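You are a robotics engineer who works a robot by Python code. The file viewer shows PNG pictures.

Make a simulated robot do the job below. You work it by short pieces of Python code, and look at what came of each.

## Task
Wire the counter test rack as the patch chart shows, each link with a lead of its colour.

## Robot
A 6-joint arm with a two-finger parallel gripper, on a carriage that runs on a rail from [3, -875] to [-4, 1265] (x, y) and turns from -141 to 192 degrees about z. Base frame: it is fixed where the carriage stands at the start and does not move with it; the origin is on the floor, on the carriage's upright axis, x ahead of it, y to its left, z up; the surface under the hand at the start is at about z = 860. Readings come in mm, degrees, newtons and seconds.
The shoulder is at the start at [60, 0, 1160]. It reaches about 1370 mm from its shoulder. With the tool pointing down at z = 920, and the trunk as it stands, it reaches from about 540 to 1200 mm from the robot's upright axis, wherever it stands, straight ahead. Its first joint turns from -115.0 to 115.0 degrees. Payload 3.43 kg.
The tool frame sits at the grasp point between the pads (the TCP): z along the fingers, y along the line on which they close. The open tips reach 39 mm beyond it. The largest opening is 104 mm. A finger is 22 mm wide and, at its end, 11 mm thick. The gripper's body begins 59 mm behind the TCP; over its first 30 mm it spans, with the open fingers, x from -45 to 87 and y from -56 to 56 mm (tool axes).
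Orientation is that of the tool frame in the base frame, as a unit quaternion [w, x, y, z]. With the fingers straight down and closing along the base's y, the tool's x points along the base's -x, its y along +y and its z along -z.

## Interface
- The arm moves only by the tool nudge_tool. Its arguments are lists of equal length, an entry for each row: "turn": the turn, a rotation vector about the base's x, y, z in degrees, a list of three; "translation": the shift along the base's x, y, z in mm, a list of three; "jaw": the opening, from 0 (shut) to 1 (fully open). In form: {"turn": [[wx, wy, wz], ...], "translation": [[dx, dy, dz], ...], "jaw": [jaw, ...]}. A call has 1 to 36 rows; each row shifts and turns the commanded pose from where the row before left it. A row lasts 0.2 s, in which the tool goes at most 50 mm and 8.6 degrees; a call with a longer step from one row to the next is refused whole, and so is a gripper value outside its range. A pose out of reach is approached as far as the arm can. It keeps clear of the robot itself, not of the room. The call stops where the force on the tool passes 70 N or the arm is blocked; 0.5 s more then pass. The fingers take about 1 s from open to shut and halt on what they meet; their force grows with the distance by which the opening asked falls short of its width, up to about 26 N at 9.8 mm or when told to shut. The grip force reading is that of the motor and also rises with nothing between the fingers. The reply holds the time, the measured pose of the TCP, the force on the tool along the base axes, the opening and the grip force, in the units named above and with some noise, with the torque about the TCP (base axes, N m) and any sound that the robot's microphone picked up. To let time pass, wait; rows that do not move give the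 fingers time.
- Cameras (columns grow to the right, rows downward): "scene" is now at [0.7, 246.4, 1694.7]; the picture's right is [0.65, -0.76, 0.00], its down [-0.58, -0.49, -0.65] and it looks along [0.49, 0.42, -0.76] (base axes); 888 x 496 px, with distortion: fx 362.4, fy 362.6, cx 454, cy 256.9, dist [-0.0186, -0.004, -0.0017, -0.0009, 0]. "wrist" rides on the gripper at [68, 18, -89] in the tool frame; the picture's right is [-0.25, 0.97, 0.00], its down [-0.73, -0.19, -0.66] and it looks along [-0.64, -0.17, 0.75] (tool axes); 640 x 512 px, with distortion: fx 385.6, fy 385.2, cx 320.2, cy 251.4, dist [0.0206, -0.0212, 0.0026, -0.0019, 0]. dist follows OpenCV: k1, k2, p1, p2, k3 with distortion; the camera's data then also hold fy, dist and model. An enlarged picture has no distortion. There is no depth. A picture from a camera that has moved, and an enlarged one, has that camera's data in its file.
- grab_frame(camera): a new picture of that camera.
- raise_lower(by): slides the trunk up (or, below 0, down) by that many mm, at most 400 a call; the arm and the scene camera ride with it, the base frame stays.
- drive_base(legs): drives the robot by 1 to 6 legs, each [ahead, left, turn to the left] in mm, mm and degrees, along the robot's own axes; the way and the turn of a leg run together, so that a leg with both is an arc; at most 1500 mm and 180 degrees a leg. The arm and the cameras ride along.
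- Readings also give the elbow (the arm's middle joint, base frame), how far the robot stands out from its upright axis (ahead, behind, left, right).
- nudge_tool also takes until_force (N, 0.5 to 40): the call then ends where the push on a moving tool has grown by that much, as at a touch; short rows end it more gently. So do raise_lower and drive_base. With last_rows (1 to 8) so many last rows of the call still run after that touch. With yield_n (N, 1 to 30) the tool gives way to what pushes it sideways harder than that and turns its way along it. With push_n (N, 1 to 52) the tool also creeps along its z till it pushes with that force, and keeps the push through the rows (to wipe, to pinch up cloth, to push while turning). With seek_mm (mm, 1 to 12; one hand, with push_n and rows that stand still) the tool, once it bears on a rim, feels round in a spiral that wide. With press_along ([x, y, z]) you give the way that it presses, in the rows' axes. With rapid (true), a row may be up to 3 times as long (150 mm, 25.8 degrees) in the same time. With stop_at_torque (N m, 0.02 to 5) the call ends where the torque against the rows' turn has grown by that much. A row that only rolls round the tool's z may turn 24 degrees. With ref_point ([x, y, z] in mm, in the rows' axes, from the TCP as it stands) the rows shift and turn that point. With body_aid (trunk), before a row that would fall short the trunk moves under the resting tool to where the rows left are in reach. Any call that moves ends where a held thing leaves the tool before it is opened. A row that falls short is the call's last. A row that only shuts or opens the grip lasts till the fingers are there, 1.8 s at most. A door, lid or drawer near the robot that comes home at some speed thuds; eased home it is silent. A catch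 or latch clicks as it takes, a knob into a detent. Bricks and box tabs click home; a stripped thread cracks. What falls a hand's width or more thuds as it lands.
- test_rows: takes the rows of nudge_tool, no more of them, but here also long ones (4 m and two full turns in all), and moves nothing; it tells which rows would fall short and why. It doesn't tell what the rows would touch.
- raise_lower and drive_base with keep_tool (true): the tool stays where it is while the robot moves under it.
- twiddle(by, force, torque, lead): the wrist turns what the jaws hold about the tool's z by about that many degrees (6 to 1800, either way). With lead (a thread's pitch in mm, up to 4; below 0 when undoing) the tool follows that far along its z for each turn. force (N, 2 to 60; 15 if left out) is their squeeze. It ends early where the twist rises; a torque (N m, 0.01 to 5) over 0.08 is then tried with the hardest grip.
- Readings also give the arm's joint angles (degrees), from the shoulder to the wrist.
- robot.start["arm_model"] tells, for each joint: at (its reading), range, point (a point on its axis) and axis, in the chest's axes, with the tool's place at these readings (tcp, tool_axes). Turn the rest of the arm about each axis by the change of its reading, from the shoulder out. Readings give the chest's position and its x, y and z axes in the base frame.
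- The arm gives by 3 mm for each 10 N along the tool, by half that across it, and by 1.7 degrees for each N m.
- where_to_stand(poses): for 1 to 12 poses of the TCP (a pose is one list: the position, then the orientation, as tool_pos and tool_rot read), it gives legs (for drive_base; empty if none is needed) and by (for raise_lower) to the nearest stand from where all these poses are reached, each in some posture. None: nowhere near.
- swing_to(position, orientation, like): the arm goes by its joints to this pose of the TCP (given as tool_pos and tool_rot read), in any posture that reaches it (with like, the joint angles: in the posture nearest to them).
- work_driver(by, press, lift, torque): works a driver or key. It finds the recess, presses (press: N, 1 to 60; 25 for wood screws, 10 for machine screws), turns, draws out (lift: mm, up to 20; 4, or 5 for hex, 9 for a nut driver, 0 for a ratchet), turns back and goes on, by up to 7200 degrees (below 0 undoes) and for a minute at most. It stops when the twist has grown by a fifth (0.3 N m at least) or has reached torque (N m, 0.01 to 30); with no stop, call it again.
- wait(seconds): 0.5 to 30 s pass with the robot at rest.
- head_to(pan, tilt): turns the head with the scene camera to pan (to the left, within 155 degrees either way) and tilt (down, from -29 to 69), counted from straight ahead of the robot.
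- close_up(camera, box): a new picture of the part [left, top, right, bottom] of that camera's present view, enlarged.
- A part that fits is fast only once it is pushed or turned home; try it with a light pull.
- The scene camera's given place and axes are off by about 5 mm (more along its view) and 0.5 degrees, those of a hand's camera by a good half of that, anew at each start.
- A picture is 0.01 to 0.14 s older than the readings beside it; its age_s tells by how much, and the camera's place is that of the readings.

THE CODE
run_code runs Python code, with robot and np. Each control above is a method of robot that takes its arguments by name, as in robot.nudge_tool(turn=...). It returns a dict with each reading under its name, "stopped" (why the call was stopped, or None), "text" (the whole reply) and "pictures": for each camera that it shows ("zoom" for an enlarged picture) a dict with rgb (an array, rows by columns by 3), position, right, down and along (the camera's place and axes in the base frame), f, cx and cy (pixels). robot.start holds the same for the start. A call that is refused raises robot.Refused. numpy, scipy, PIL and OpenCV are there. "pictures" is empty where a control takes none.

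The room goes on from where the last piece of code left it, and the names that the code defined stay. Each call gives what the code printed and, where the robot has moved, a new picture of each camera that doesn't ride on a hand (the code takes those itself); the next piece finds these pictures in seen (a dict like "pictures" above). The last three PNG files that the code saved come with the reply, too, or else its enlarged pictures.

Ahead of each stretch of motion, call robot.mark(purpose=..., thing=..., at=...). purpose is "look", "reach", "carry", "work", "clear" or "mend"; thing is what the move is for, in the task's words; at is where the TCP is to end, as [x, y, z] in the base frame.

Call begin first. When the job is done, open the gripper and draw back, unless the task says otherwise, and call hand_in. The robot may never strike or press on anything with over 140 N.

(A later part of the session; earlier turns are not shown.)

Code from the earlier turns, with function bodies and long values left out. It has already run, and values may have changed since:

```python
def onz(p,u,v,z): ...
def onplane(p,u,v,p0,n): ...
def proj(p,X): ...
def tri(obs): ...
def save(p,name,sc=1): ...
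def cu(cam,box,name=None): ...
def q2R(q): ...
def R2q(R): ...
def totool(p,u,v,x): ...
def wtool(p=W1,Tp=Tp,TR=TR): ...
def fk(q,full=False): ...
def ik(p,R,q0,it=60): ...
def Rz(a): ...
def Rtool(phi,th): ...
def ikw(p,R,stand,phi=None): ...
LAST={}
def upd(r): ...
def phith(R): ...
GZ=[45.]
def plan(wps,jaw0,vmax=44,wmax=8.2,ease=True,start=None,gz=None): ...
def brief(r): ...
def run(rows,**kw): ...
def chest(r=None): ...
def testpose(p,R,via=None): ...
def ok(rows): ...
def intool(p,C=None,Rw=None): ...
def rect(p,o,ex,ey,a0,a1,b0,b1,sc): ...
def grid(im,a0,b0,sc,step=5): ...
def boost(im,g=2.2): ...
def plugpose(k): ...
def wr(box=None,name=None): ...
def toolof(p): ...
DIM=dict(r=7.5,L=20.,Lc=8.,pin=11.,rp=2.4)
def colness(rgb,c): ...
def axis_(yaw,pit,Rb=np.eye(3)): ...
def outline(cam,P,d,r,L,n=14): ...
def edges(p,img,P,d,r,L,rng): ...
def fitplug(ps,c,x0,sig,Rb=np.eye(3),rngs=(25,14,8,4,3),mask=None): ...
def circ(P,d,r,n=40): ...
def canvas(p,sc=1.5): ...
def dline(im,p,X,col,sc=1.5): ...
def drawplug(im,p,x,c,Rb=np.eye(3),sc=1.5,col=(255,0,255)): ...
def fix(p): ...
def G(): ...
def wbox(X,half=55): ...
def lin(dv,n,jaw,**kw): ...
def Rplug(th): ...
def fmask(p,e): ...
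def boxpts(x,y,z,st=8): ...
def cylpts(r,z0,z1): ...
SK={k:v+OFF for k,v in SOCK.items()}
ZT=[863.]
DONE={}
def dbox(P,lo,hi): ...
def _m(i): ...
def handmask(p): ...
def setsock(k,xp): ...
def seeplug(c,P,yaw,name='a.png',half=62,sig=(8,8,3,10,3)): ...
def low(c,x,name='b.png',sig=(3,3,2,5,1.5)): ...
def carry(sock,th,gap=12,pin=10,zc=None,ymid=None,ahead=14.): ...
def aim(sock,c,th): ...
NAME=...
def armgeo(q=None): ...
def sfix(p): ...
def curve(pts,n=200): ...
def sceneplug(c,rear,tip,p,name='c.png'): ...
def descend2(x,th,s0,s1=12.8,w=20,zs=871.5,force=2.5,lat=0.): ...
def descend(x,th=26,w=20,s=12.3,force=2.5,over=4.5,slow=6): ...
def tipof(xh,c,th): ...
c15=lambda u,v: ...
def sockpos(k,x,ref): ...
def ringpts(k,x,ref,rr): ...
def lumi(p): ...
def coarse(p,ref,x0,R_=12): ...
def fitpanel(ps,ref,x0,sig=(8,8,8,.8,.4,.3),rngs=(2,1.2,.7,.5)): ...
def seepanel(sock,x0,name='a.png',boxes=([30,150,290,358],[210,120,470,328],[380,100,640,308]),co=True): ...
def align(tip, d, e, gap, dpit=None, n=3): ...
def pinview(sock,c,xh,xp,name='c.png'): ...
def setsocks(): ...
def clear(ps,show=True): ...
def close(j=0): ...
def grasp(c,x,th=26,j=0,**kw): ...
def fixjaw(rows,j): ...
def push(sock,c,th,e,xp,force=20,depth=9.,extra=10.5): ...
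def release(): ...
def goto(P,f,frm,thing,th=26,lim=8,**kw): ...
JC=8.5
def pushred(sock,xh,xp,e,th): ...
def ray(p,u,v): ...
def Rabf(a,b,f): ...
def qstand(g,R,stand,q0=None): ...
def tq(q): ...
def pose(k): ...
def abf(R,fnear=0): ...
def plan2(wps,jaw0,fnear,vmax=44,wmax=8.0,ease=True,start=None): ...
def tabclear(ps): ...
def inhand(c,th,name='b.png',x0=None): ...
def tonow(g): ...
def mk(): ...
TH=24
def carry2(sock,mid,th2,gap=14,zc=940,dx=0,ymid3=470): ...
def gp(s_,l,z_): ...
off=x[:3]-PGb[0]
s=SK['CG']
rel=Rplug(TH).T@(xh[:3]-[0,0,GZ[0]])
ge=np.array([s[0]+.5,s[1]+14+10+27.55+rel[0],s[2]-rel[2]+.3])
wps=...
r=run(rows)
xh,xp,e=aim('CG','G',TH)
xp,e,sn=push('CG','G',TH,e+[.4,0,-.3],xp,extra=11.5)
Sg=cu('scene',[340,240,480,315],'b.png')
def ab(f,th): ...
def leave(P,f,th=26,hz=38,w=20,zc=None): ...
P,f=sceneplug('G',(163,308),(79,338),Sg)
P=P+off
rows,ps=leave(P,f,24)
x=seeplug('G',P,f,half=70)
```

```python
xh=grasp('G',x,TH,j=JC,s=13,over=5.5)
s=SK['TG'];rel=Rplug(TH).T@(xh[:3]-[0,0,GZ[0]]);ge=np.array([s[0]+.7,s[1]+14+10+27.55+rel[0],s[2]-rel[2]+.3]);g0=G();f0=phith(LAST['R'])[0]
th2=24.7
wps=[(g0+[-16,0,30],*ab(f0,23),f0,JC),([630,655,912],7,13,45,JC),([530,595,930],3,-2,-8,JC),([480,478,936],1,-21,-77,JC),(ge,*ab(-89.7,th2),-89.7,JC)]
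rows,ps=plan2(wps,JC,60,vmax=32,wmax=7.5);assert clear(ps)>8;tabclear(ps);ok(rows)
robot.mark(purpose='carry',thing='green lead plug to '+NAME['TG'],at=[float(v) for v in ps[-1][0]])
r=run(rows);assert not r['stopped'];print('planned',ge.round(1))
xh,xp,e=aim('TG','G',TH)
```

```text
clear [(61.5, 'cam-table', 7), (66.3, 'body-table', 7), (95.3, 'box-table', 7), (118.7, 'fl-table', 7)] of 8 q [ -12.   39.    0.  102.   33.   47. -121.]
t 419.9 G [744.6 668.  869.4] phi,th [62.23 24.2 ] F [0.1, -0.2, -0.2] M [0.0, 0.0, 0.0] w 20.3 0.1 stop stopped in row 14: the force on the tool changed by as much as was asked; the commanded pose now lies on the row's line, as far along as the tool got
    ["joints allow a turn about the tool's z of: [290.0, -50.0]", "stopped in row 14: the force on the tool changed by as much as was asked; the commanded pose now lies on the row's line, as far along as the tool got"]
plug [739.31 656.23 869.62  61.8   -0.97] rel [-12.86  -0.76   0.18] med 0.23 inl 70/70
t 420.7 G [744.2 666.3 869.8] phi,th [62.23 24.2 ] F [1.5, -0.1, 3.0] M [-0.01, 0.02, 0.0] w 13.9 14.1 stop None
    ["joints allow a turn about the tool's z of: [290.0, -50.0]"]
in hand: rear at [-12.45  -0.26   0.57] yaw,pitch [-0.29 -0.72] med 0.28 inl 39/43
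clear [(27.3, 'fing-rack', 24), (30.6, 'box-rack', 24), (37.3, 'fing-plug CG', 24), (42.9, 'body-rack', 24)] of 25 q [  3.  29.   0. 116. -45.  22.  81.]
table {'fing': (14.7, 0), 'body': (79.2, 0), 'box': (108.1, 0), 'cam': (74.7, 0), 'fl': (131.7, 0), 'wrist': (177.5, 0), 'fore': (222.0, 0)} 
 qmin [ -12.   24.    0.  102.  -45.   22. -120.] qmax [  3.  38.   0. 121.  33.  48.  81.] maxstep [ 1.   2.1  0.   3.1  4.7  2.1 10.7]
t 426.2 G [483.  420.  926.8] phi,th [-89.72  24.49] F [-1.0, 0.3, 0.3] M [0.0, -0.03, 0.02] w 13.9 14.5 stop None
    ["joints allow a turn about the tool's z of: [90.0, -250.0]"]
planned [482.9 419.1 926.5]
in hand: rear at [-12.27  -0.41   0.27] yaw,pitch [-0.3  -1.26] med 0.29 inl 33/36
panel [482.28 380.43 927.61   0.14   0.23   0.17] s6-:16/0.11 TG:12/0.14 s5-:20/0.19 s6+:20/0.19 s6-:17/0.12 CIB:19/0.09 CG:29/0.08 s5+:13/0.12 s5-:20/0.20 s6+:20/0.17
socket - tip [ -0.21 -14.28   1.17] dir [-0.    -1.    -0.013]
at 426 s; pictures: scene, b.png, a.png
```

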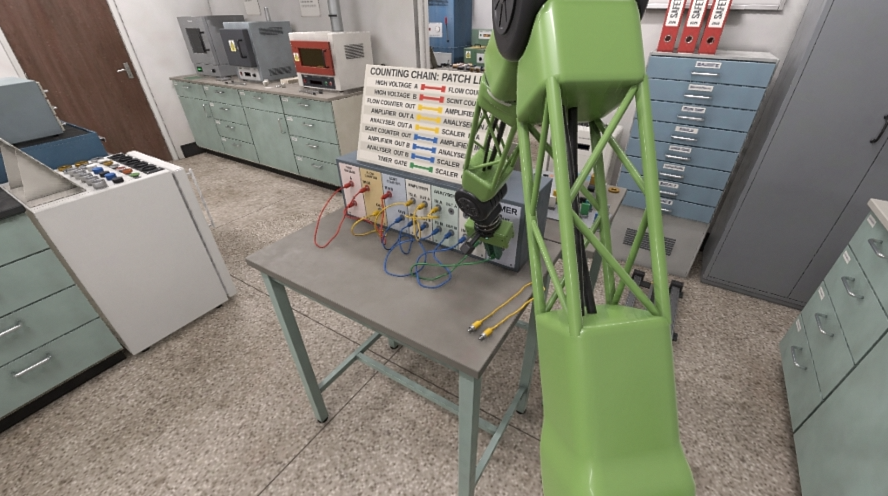

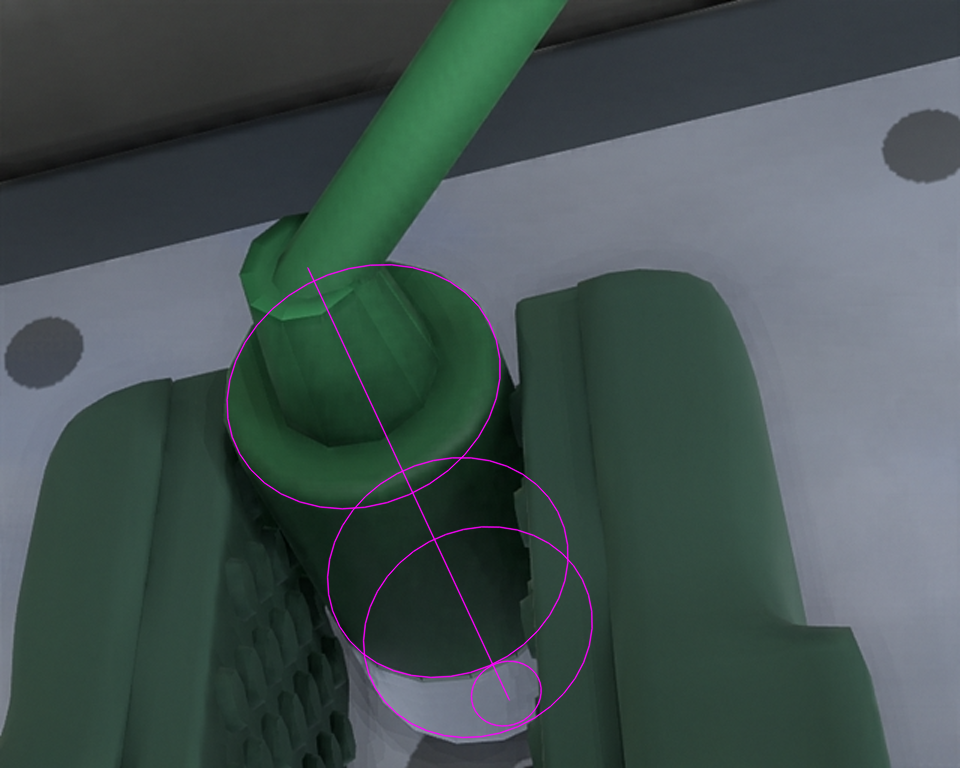

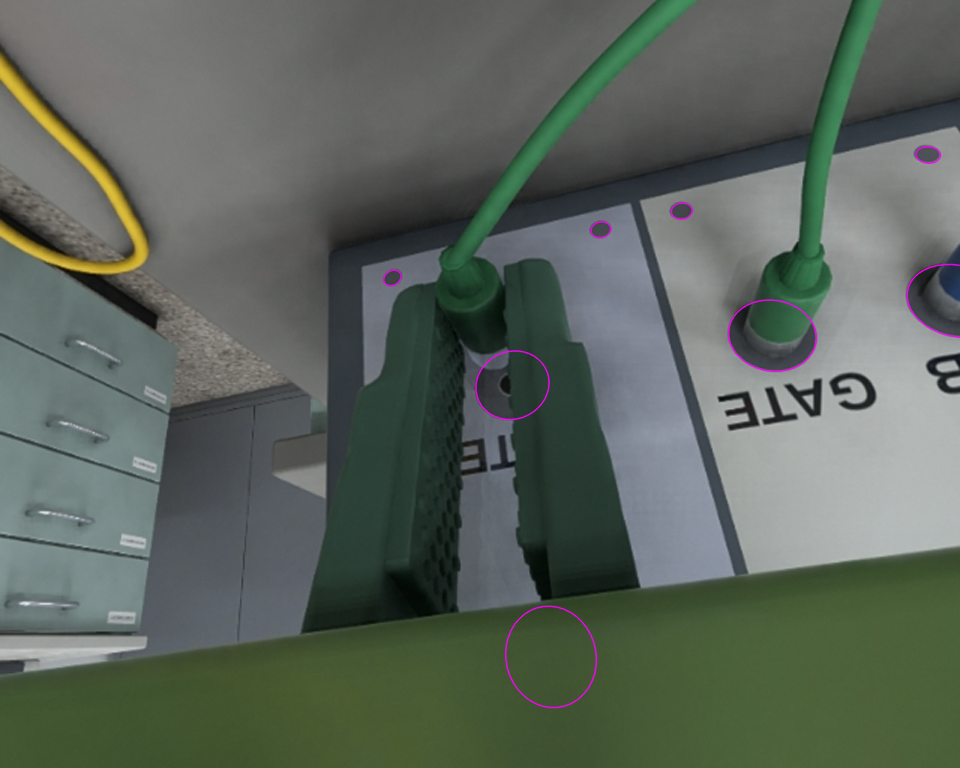

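```python
xp,e,sn=push('TG','G',TH,e+[0,0,-.3],xp,extra=11.5)
Sg=cu('scene',[440,268,570,345],'b.png')
```

```text
t 429.9 G [483.4 395.7 927.4] phi,th [-89.88  24.34] F [0.7, 6.8, 2.4] M [0.08, 0.0, 0.05] w 13.9 25.4 stop stopped in row 16: the force on the tool changed by as much as was asked; the commanded pose now lies on the row's line, as far along as the tool got
    ["joints allow a turn about the tool's z of: [90.0, -250.0]", 'heard: snap', "stopped in row 16: the force on the tool changed by as much as was asked; the commanded pose now lies on the row's line, as far along as the tool got"]
in hand: rear at [-12.23  -0.35  -0.06] yaw,pitch [-0.31  0.21] med 0.31 inl 32/34
panel [482.87 379.69 927.52   0.17   0.3    0.04] s6-:15/0.10 TG:6/0.10 s6-:20/0.14 CG:29/0.04 s5-:11/0.05 s6+:20/0.20
socket - tip [ 0.02  9.28 -0.05] SNAP
at 430 s; pictures: scene, a.png, b.png
```

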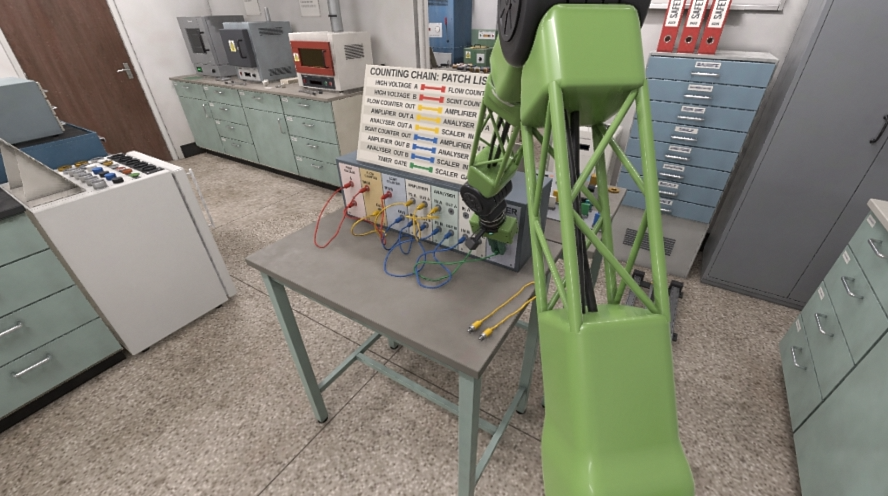

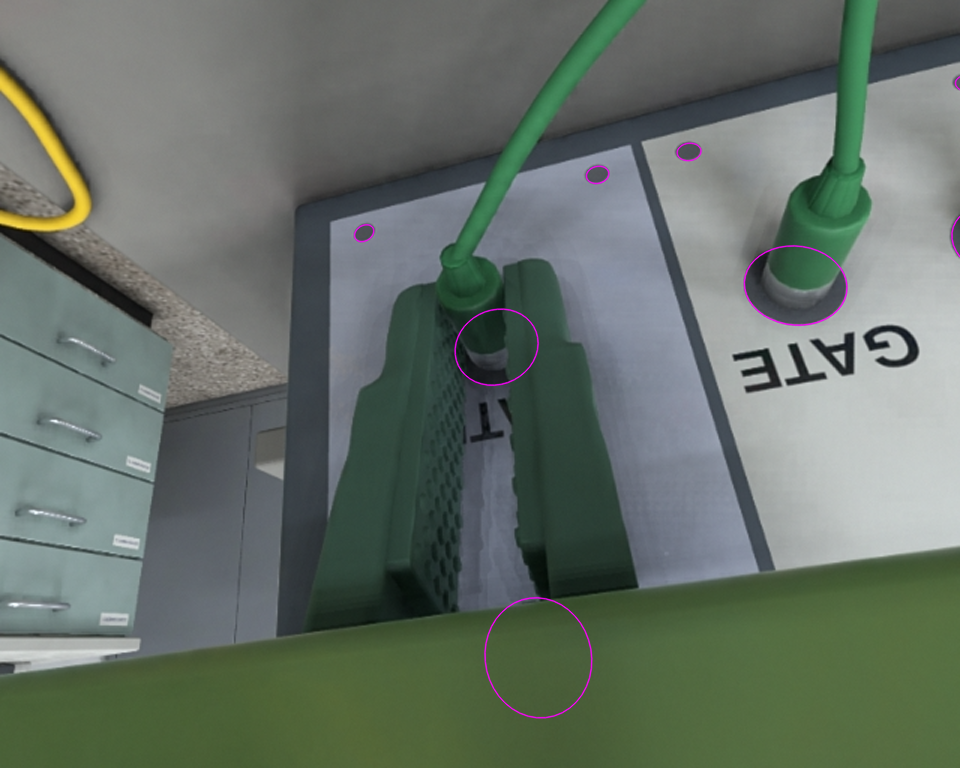

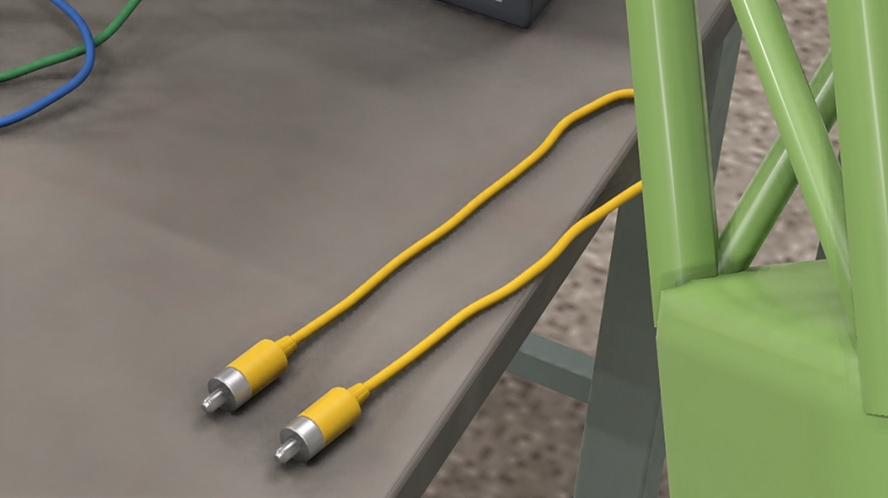

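```python
P,f=sceneplug('Y',(274,351),(205,408),Sg);sceneplug('Y',(348,399),(279,458),Sg);P=P-[0,3,0]
TH=20
rows,ps=leave(P,f,20);tabclear(ps)
goto(P,f,'TG','plug of the third yellow lead',th=20,lim=6)
DONE['TG']='G'
x=seeplug('Y',P,f,half=70)
```

```text
scene plug [423.  621.8 870. ] 79.3 38.2
scene plug [389.4 629.1 870. ] 78.8 38.0
table {'fing': (40.4, 24), 'body': (108.1, 24), 'box': (133.3, 24), 'cam': (107.4, 24), 'fl': (162.4, 24), 'wrist': (214.7, 24), 'fore': (267.5, 24)} 
 qmin [   1.   22.    0.  113.  -40.   25. -149.] qmax [  6.  28.   0. 125.  21.  46.  74.] maxstep [ 1.1  2.4  0.   1.3  4.2  1.9 11.2]
clear [(46.5, 'fing-rack', 0), (47.7, 'box-rack', 0), (54.6, 'body-rack', 0), (62.8, 'fing-plug CG', 0)] of 23 q [   6.   26.    0.  125.   21.   45. -149.]
t 430.9 G [483.5 395.9 927.4] phi,th [-89.89  24.42] F [0.7, 0.4, 0.7] M [-0.02, 0.01, -0.02] w 26.1 0.2 stop None
    ['mean force: [0.22, 0.03, -0.17]', "joints allow a turn about the tool's z of: [90.0, -250.0]"]
t 436.4 G [425.1 630.3 906.5] phi,th [79.18 20.18] F [-0.1, -0.4, 0.0] M [0.01, 0.0, -0.02] w 20.5 0.0 stop None
    ["joints allow a turn about the tool's z of: [320.0, -20.0]"]
plug [423.34 618.27 869.99  76.71  -1.04] med 0.25 inl 70/70
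at 436 s; pictures: scene, a.png
```

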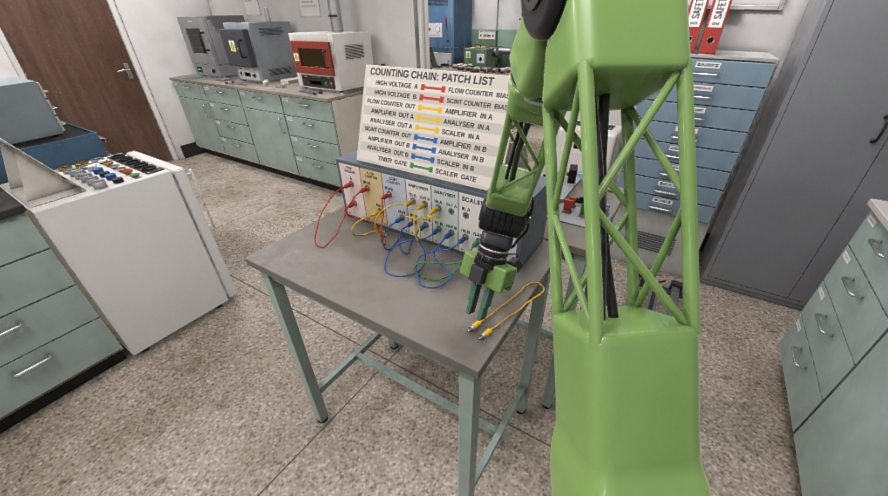

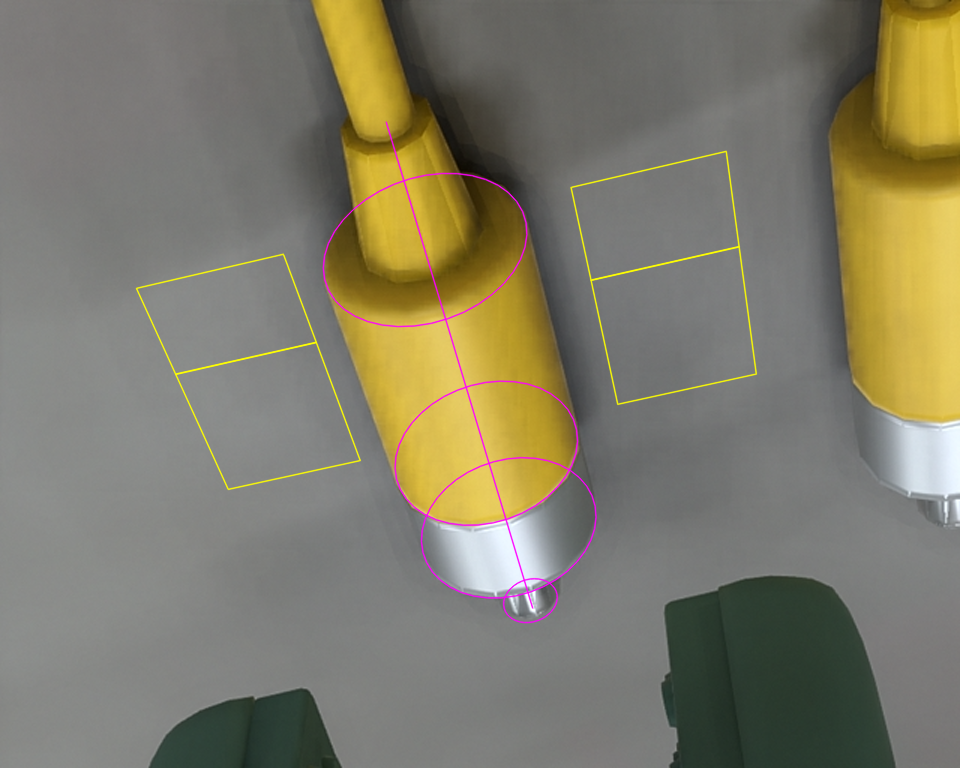

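```python
xh=grasp('Y',x,TH,j=JC,s=13,over=5.8)
s=SK['CIA'];rel=Rplug(TH).T@(xh[:3]-[0,0,GZ[0]]);ge=np.array([s[0]+.7,s[1]+14+10+27.55+rel[0],s[2]-rel[2]+.5]);g0=G();f0=phith(LAST['R'])[0]
th2=20.5
wps=[(g0+[18,0,28],*ab(f0-6,19),f0-6,JC),([535,590,940],7,3,5,JC),([594,480,1000],2,-17,-75,JC),(ge,*ab(-89.7,th2),-89.7,JC)]
rows,ps=plan2(wps,JC,70,vmax=32,wmax=7.5);assert clear(ps)>8;tabclear(ps);ok(rows)
R=ps[-1][1];clear([(ps[-1][0]-[0,23,0],R)])
robot.mark(purpose='carry',thing='yellow lead plug to '+NAME['CIA'],at=[float(v) for v in ps[-1][0]])
r=run(rows);assert not r['stopped'];print('planned',ge.round(1))
xh,xp,e=aim('CIA','Y',TH)
```

```text
clear [(69.6, 'cam-table', 7), (70.3, 'body-table', 7), (95.5, 'box-table', 7), (123.5, 'cam-rack', 0)] of 8 q [   6.   28.    0.  127.   24.   40. -150.]
t 439.5 G [425.8 631.1 869.4] phi,th [77.   20.12] F [-0.4, 0.9, 0.9] M [0.05, 0.03, 0.01] w 20.5 0.0 stop stopped in row 13: the force on the tool changed by as much as was asked; the commanded pose now lies on the row's line, as far along as the tool got
    ["joints allow a turn about the tool's z of: [320.0, -20.0]", "stopped in row 13: the force on the tool changed by as much as was asked; the commanded pose now lies on the row's line, as far along as the tool got"]
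plug [421.94 618.81 870.25  76.64  -1.37] rel [-12.86   1.     0.81] med 0.24 inl 66/66
t 440.8 G [426.9 630.1 867.5] phi,th [77.03 20.26] F [-2.0, 0.3, 2.8] M [0.04, 0.03, 0.05] w 13.2 11.4 stop None
    ["joints allow a turn about the tool's z of: [320.0, -20.0]"]
in hand: rear at [-11.45  -0.28   1.37] yaw,pitch [-0.28 -0.61] med 0.32 inl 37/37
clear [(28.3, 'fing-rack', 24), (28.8, 'box-rack', 24), (38.1, 'box-chart', 24), (38.3, 'body-rack', 24)] of 25 q [ -3.  30.   0. 100. -24.  38.  64.]
table {'fing': (11.9, 0), 'body': (79.7, 0), 'box': (104.8, 0), 'cam': (79.4, 0), 'fl': (134.3, 0), 'wrist': (186.4, 0), 'fore': (242.5, 0)} 
 qmin [  -5.   25.    0.  100.  -24.   34. -148.] qmax [  6.  30.   0. 126.  25.  41.  64.] maxstep [1.3 1.4 0.  2.1 3.  0.7 9.9]
clear [(5.3, 'fing-rack', 0), (14.5, 'box-rack', 0), (15.6, 'body-rack', 0), (16.4, 'box-chart', 0)] of 1 q [ -2.  31.   0.  98. -24.  38.  62.]
t 446.3 G [596.4 422.7 994. ] phi,th [-89.7   20.28] F [0.6, 0.0, -0.8] M [-0.02, 0.01, -0.02] w 13.9 11.9 stop None
    ["joints allow a turn about the tool's z of: [100.0, -230.0]"]
planned [597.1 420.4 995.9]
in hand: rear at [-11.76  -0.35   1.48] yaw,pitch [-0.28 -1.64] med 0.47 inl 39/40
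panel [595.53 380.29 995.5    0.33   0.23   0.26] CG:29/0.20 TS:40/0.12 TG:30/0.39 NOA:25/0.11 NOB:22/0.10 CIA:14/0.20 CIB:23/0.07 CG:30/0.23 NIA:29/0.13 NOA:40/0.10 NIB:21/0.34 NOB:31/0.11
socket - tip [ -0.46 -16.58   1.01] dir [ 0.    -1.    -0.024]
at 446 s; pictures: scene, b.png, a.png
```

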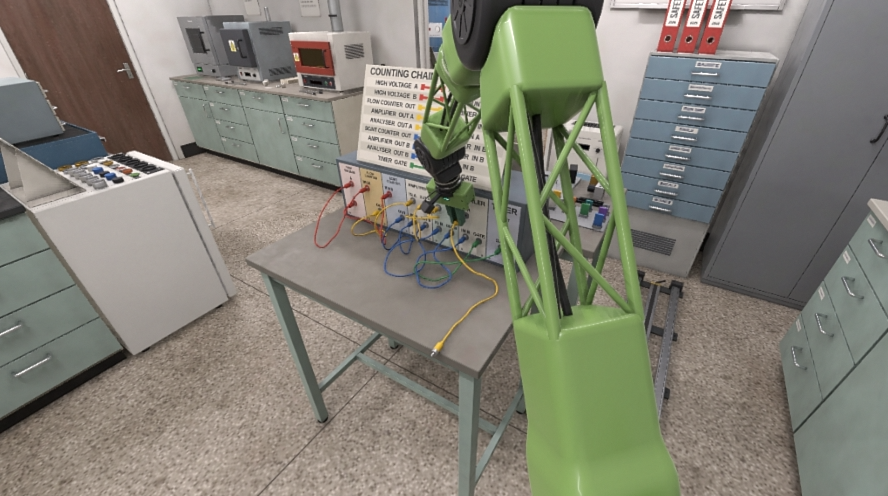

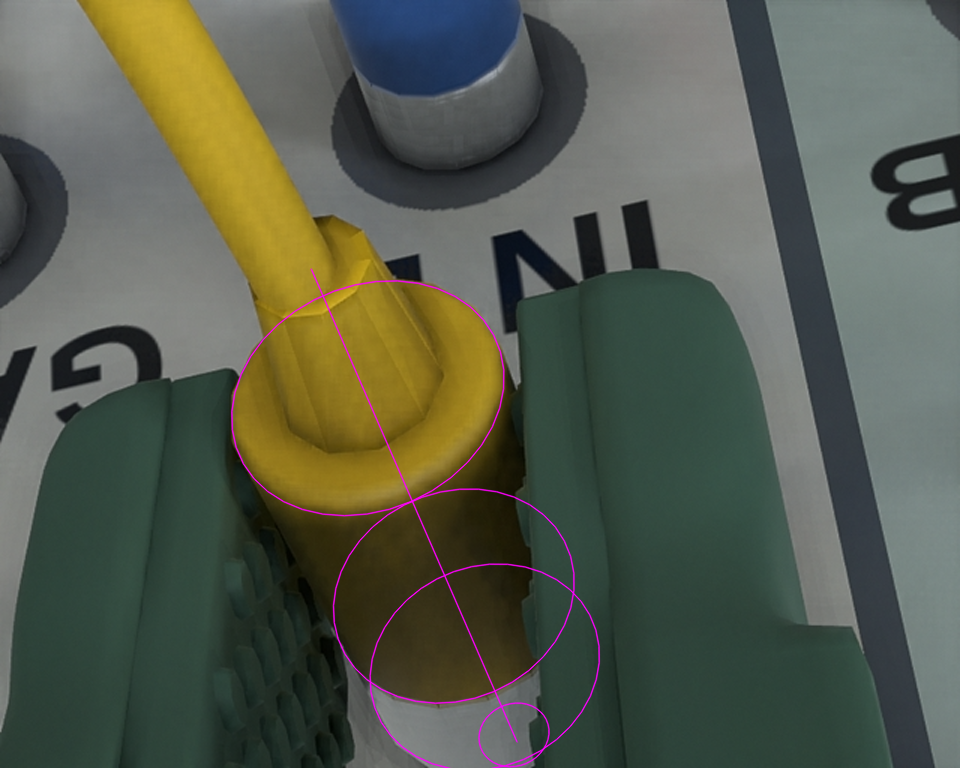

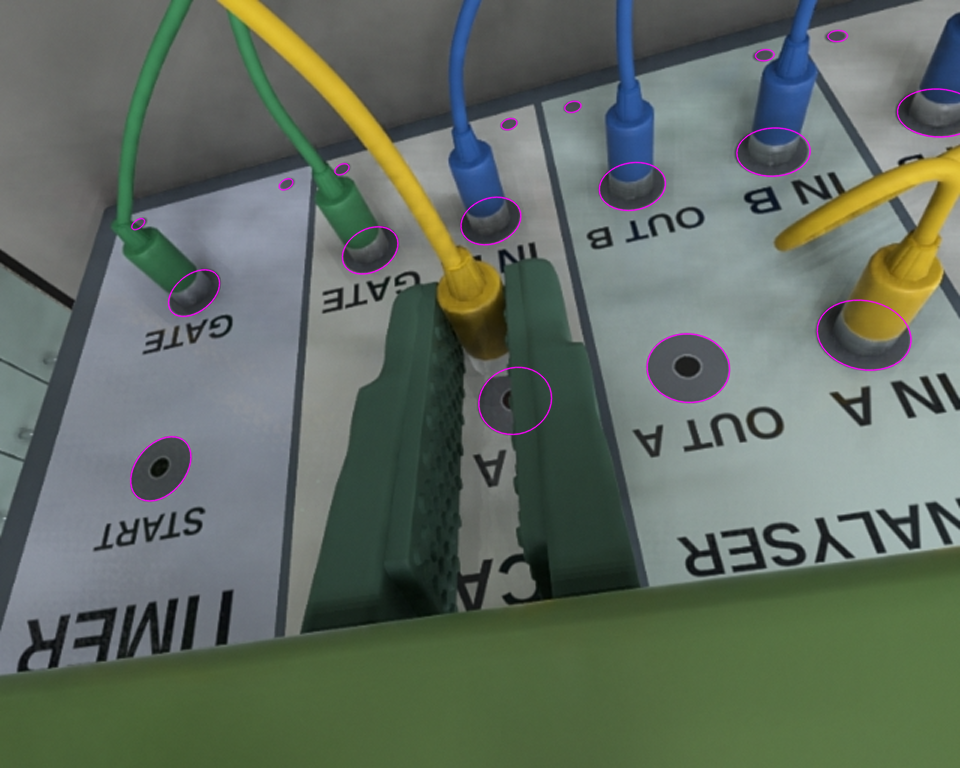

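```python
Sg=cu('scene',[400,270,540,380],'a.png');Sz=cu('scene',[405,330,475,370],'b.png')
```

```text
at 446 s; pictures: a.png, b.png
```

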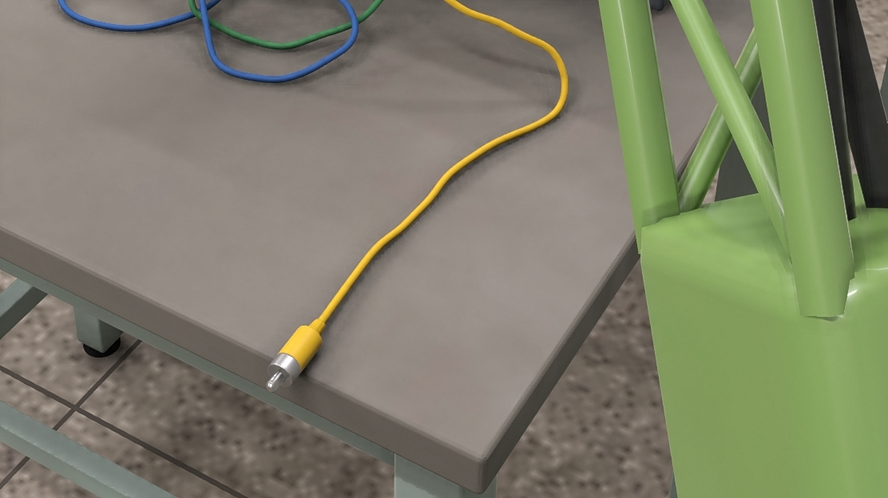

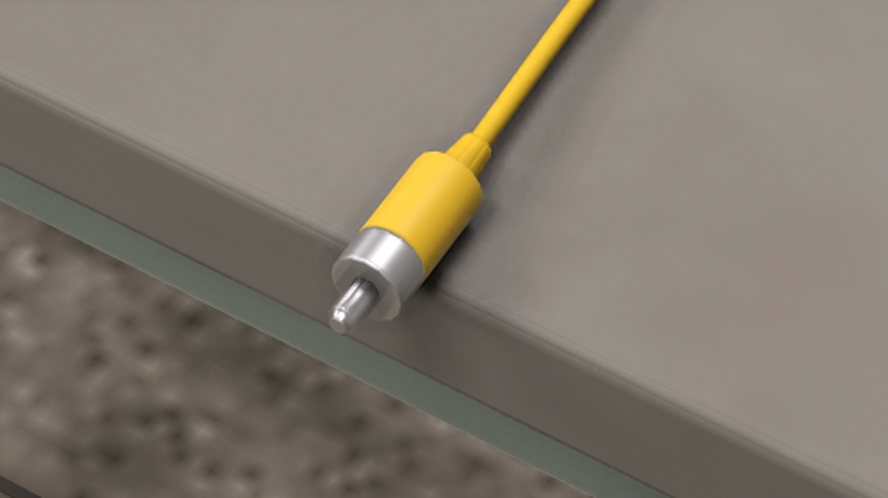

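```python
Szf=sfix(Sz)
P,f=sceneplug('Y',(452,178),(340,324),Sz)
xs,inf=fitplug(Szf,'Y',[*P,f,0,DIM['r'],DIM['L']],[5,5,1,8,3,.001,.001],rngs=(14,8,4,3));print(xs.round(1),inf['med'],inf['inl'])
print('edge',[onz(Szf,*q,863.5).round(1) for q in((100,112),(300,222),(500,318),(800,462))])
Sgf=sfix(Sg);print('cord',[onz(Sgf,*q,866).round() for q in((330,310),(378,247),(440,185),(490,146),(540,122))])
pc,Rc=chest();st=(pc[1],LAST['r']['robot x, y, heading'][2],pc[2])
for ff in (90,100,110):
  for th in (14,17,20):
    q,e_=qstand(P+12*axis_(ff,0),Rtool(ff,th),st,[0,28,0,127,24,40,-160]);print(ff,th,q.round())
for th in (14,16,18,20):
    R=Rtool(-89.7,th);g=SK['CIA']+[0,15.8,-1];print(th,end=' ');clear([(g-GZ[0]*R[:,2],R)])
```

```text
scene plug [461.5 724.7 870. ] 92.9 37.1
[461.7 725.7 870.   92.5  -0.8   6.8  19.3] 0.23480595835527807 64
edge [array([527.3, 740.1, 863.5]), array([481.9, 742.3, 863.5]), array([440.5, 741.8, 863.5]), array([381.8, 741.1, 863.5])]
cord [array([465., 703., 866.]), array([467., 654., 866.]), array([463., 596., 866.]), array([456., 554., 866.]), array([441., 521., 866.])]
90 14 [  -7.   25.    0.  133.   21.   32. -148.]
90 17 [  -6.   26.    0.  132.   23.   35. -151.]
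90 20 [  -5.   27.    0.  132.   25.   38. -153.]
100 14 [  -7.   26.    0.  133.   17.   34. -154.]
100 17 [  -7.   26.    0.  132.   18.   37. -156.]
100 20 [  -6.   27.    0.  131.   20.   40. -158.]
110 14 [  -8.   26.    0.  132.   13.   35. -160.]
110 17 [  -7.   27.    0.  131.   14.   38. -161.]
110 20 [  -7.   27.    0.  130.   15.   41. -163.]
14 clear [(3.7, 'fing-rack', 0), (4.4, 'box-chart', 0), (5.4, 'body-rack', 0), (9.9, 'box-rack', 0)] of 1 q [ -0.  32.   0.  95. -14.  44.  53.]
16 clear [(3.8, 'fing-rack', 0), (7.7, 'box-chart', 0), (8.0, 'body-rack', 0), (10.7, 'box-rack', 0)] of 1 q [ -1.  32.   0.  96. -17.  42.  56.]
18 clear [(3.9, 'fing-rack', 0), (10.8, 'body-rack', 0), (11.0, 'box-chart', 0), (11.8, 'box-rack', 0)] of 1 q [ -1.  32.   0.  97. -20.  40.  58.]
20 clear [(4.0, 'fing-rack', 0), (13.5, 'box-rack', 0), (13.6, 'body-rack', 0), (14.3, 'box-chart', 0)] of 1 q [ -1.  31.   0.  98. -23.  39.  61.]
at 446 s; pictures: none, as the robot has not moved
```

```python
xp,e,sn=push('CIA','Y',TH,e+[0,0,-.5],xp,extra=11.5)
Sz=cu('scene',[405,325,475,365],'b.png')
```

```text
t 449.8 G [596.6 397.6 997.6] phi,th [-89.88  19.63] F [1.8, 6.7, -3.2] M [0.12, -0.03, 0.02] w 13.9 25.9 stop stopped in row 14: the force on the tool changed by as much as was asked; the commanded pose now lies on the row's line, as far along as the tool got
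    ["joints allow a turn about the tool's z of: [110.0, -230.0]", 'heard: snap', "stopped in row 14: the force on the tool changed by as much as was asked; the commanded pose now lies on the row's line, as far along as the tool got"]
in hand: rear at [-11.55  -0.37   1.28] yaw,pitch [-0.31 -1.74] med 0.25 inl 43/43
panel [596.25 380.48 997.19   0.11   0.23   0.04] TS:40/0.17 TG:26/0.43 NOA:22/0.08 CIA:6/0.27 CIB:9/0.09 CG:18/0.12 NIA:29/0.09 NOA:40/0.07
socket - tip [ 0.17  8.91 -0.36] SNAP
at 450 s; pictures: scene, a.png, b.png
```

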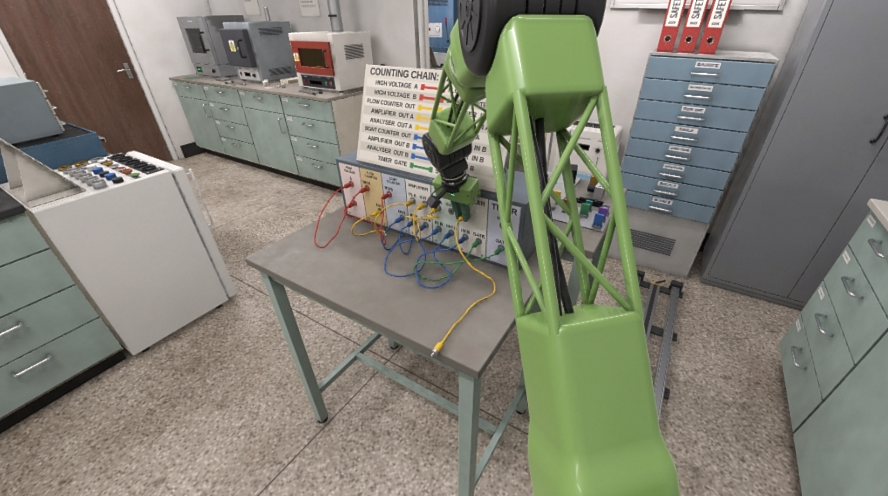

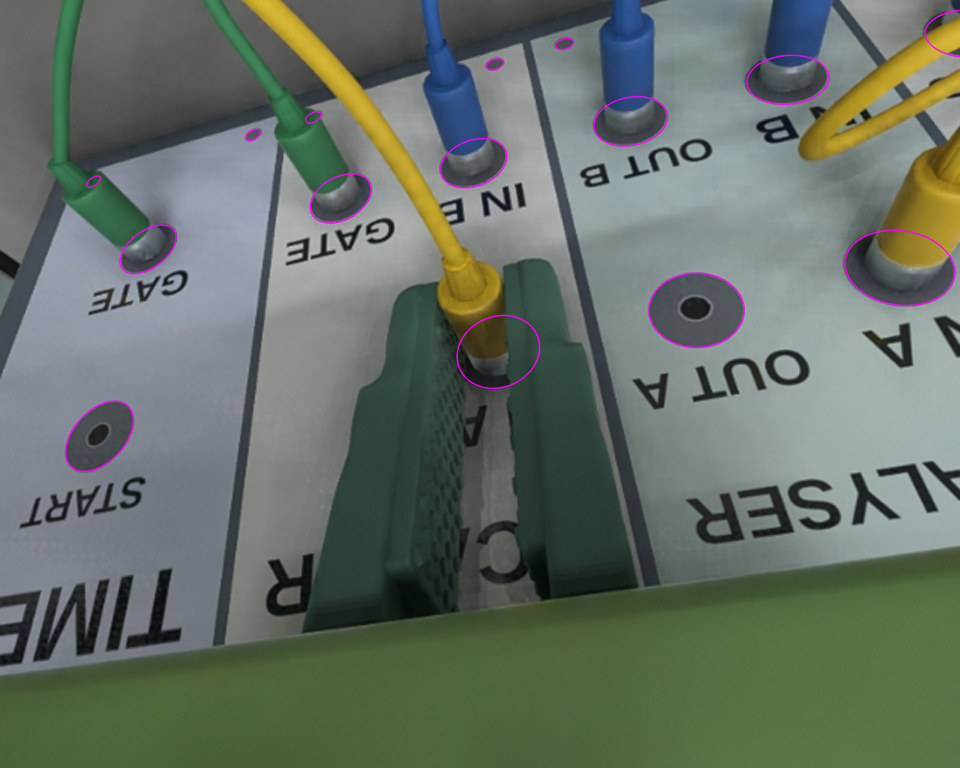

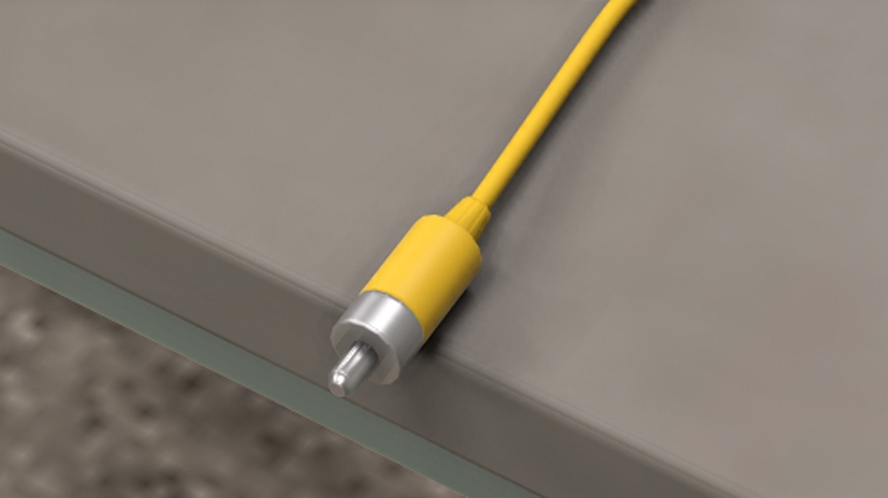

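```python
P=xs[:3]-[0,3,0];f=91.
rows,ps=leave(P,f,20);tabclear(ps)
goto(P,f,'CIA','other plug of the third yellow lead',th=20,lim=6)
DONE['CIA']='Y'
x=seeplug('Y',P,f,half=70)
```

```text
table {'fing': (40.4, 25), 'body': (108.1, 25), 'box': (133.3, 25), 'cam': (107.4, 25), 'fl': (162.4, 25), 'wrist': (215.0, 25), 'fore': (270.4, 25)} 
 qmin [  -6.   19.    0.   97.  -21.   41. -151.] qmax [ -2.  30.   0. 130.  22.  49.  60.] maxstep [1.  2.1 0.  2.4 2.2 1.8 9.6]
clear [(43.9, 'fing-rack', 0), (62.8, 'fing-chart', 0), (67.0, 'box-chart', 0), (71.2, 'body-chart', 0)] of 24 q [  -5.   24.    0.  130.   22.   42. -151.]
t 451.2 G [596.6 397.6 997.7] phi,th [-89.89  19.71] F [0.1, 0.9, -0.3] M [-0.02, 0.01, -0.01] w 25.8 0.0 stop None
    ['mean force: [-0.38, 0.13, -0.11]', "joints allow a turn about the tool's z of: [110.0, -230.0]"]
t 456.8 G [460.  734.2 906.6] phi,th [91.26 20.6 ] F [-0.3, -0.4, -0.4] M [0.0, 0.01, -0.01] w 20.4 0.1 stop None
    ["joints allow a turn about the tool's z of: [320.0, -20.0]"]
plug [461.4  721.42 869.24  92.74  -1.22] med 0.23 inl 70/70
at 457 s; pictures: scene, a.png
```

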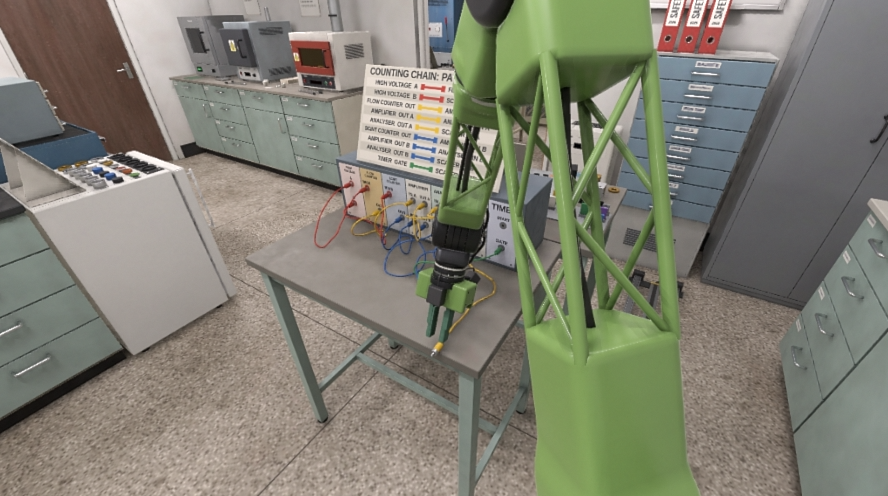

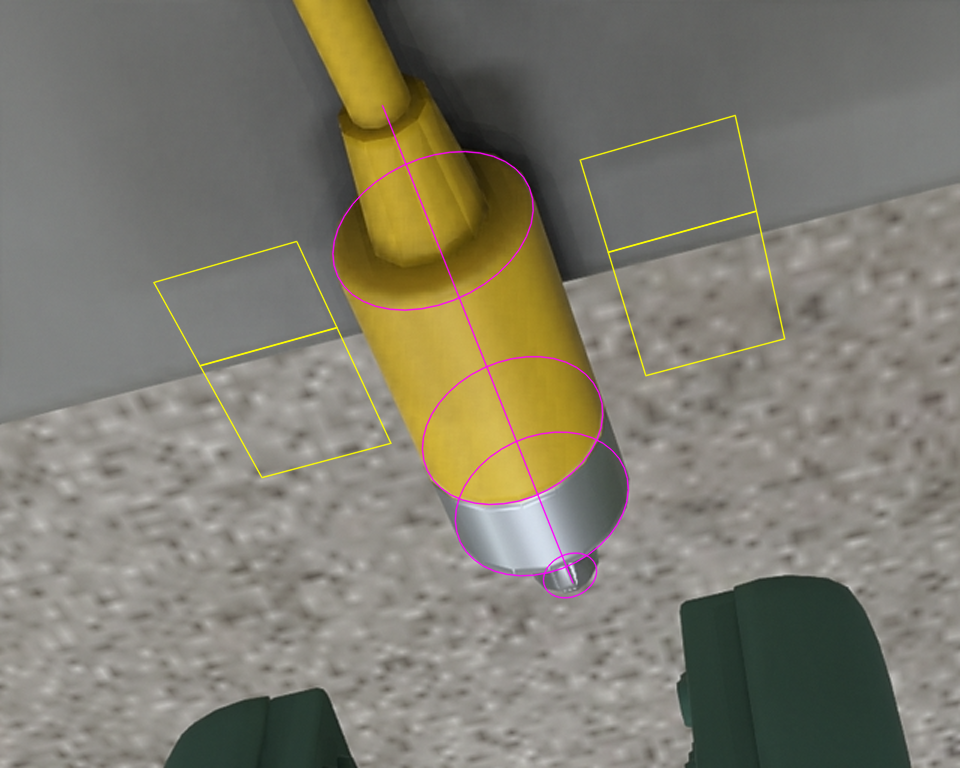

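```python
xh=grasp('Y',x,TH,j=JC,s=12.8,over=5.8,w=24)
```

```text
clear [(69.6, 'cam-table', 7), (70.3, 'body-table', 7), (95.5, 'box-table', 7), (124.6, 'fl-table', 7)] of 8 q [  -5.   27.    0.  131.   23.   38. -155.]
t 459.8 G [462.5 734.5 869.1] phi,th [92.69 20.03] F [-0.3, -0.6, -0.6] M [0.02, 0.03, 0.0] w 23.3 0.0 stop stopped in row 13: the force on the tool changed by as much as was asked; the commanded pose now lies on the row's line, as far along as the tool got
    ["joints allow a turn about the tool's z of: [320.0, -10.0]", "stopped in row 13: the force on the tool changed by as much as was asked; the commanded pose now lies on the row's line, as far along as the tool got"]
plug [462.35 720.86 869.34  92.17  -1.4 ] rel [-13.58   0.84   0.22] med 0.24 inl 70/70
t 460.7 G [461.8 733.7 868.3] phi,th [92.72 20.03] F [-0.3, -0.6, 1.6] M [-0.02, 0.04, -0.01] w 13.2 13.3 stop None
    ["joints allow a turn about the tool's z of: [320.0, -10.0]"]
in hand: rear at [-13.52  -0.23   1.53] yaw,pitch [-0.31 -0.51] med 0.28 inl 41/41
at 461 s; pictures: scene, a.png
```

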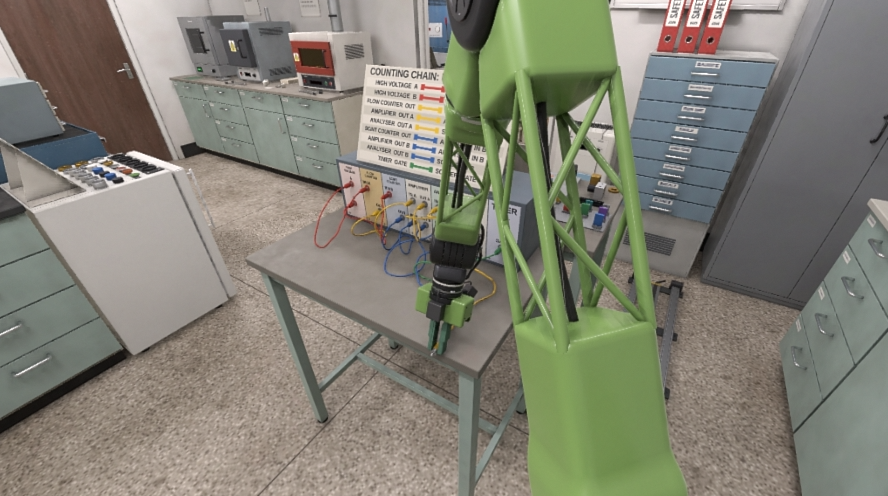

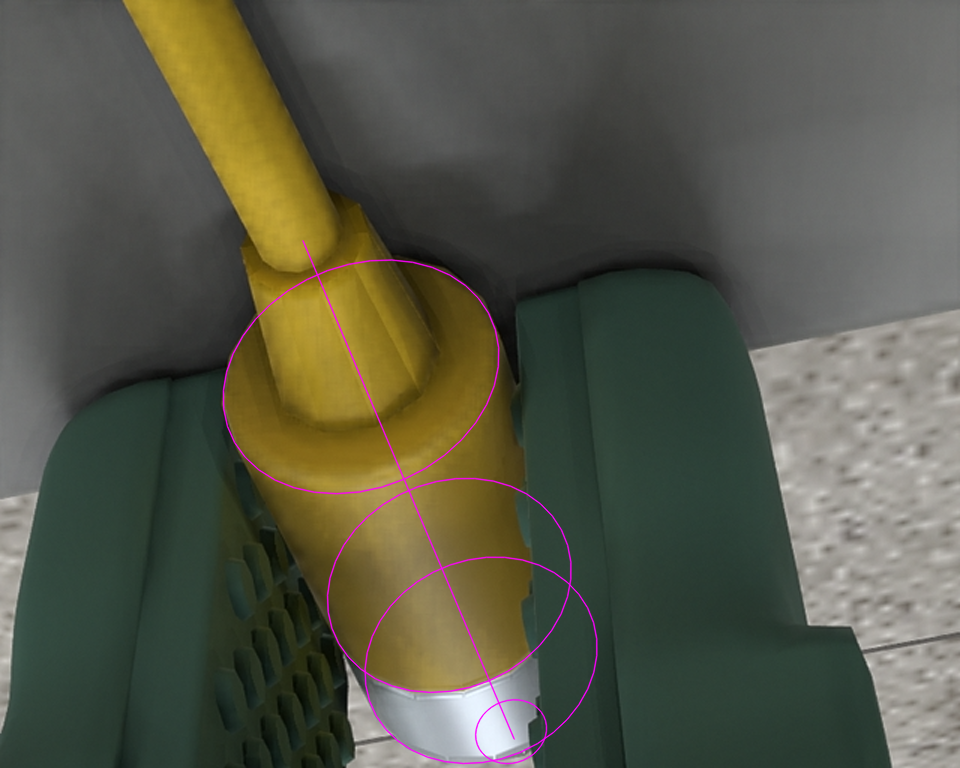

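```python
s=SK['NOA'];rel=Rplug(TH).T@(xh[:3]-[0,0,GZ[0]]);ge=np.array([s[0]+.3,s[1]+14+10+27.55+rel[0],s[2]-rel[2]+.4]);g0=G();f0=phith(LAST['R'])[0]
th2=21
wps=[(g0+[12,-4,32],*ab(f0-8,19),f0-8,JC),([575,655,965],7,3,3,JC),([641,490,1003],2,-17,-75,JC),(ge,*ab(-89.7,th2),-89.7,JC)]
rows,ps=plan2(wps,JC,70,vmax=32,wmax=7.5);assert clear(ps)>8;tabclear(ps);ok(rows)
R=ps[-1][1];clear([(ps[-1][0]-[0,23,0],R)])
robot.mark(purpose='carry',thing='yellow lead plug to '+NAME['NOA'],at=[float(v) for v in ps[-1][0]])
r=run(rows);assert not r['stopped'];print('planned',ge.round(1))
xh,xp,e=aim('NOA','Y',TH)
```

```text
clear [(11.8, 'fing-plug NIA', 26), (16.3, 'fing-plug CIA', 26), (26.4, 'fing-rack', 26), (27.8, 'box-rack', 26)] of 27 q [ -5.  33.   0.  95. -24.  40.  66.]
table {'fing': (14.1, 0), 'body': (82.0, 0), 'box': (107.0, 0), 'cam': (81.8, 0), 'fl': (136.6, 0), 'wrist': (189.5, 0), 'fore': (247.7, 0)} 
 qmin [ -10.   22.    0.   95.  -24.   36. -152.] qmax [ -5.  33.   0. 131.  24.  40.  66.] maxstep [1.1 1.7 0.  2.3 3.  1.  9.5]
clear [(3.4, 'fing-rack', 0), (11.8, 'fing-plug NIA', 0), (14.1, 'box-rack', 0), (14.4, 'body-rack', 0)] of 1 q [  -4.   34.    0.   93.  -24.   41. -296.]
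t 467.0 G [642.5 418.9 996.6] phi,th [-89.48  20.95] F [0.1, -0.2, -0.5] M [-0.02, 0.01, 0.0] w 14.1 12.7 stop None
    ["joints allow a turn about the tool's z of: [100.0, -230.0]"]
planned [644.7 418.5 995.7]
in hand: rear at [-13.57  -0.37   1.46] yaw,pitch [-0.29 -1.41] med 0.32 inl 34/34
panel [642.91 380.32 996.72   0.57   0.01   0.18] CIA:5/0.08 CIB:24/0.06 CG:17/0.19 TS:11/0.28 TG:30/0.03 NIA:20/0.09 NOA:12/0.23 NIB:16/0.20 NOB:30/0.09 CIA:5/0.13 CIB:30/0.06 AOA:30/0.06 AOB:12/0.21 NIA:31/0.08 NIB:31/0.34
socket - tip [  0.75 -14.67  -0.83] dir [ 0.004 -1.    -0.008]
at 467 s; pictures: scene, b.png, a.png
```

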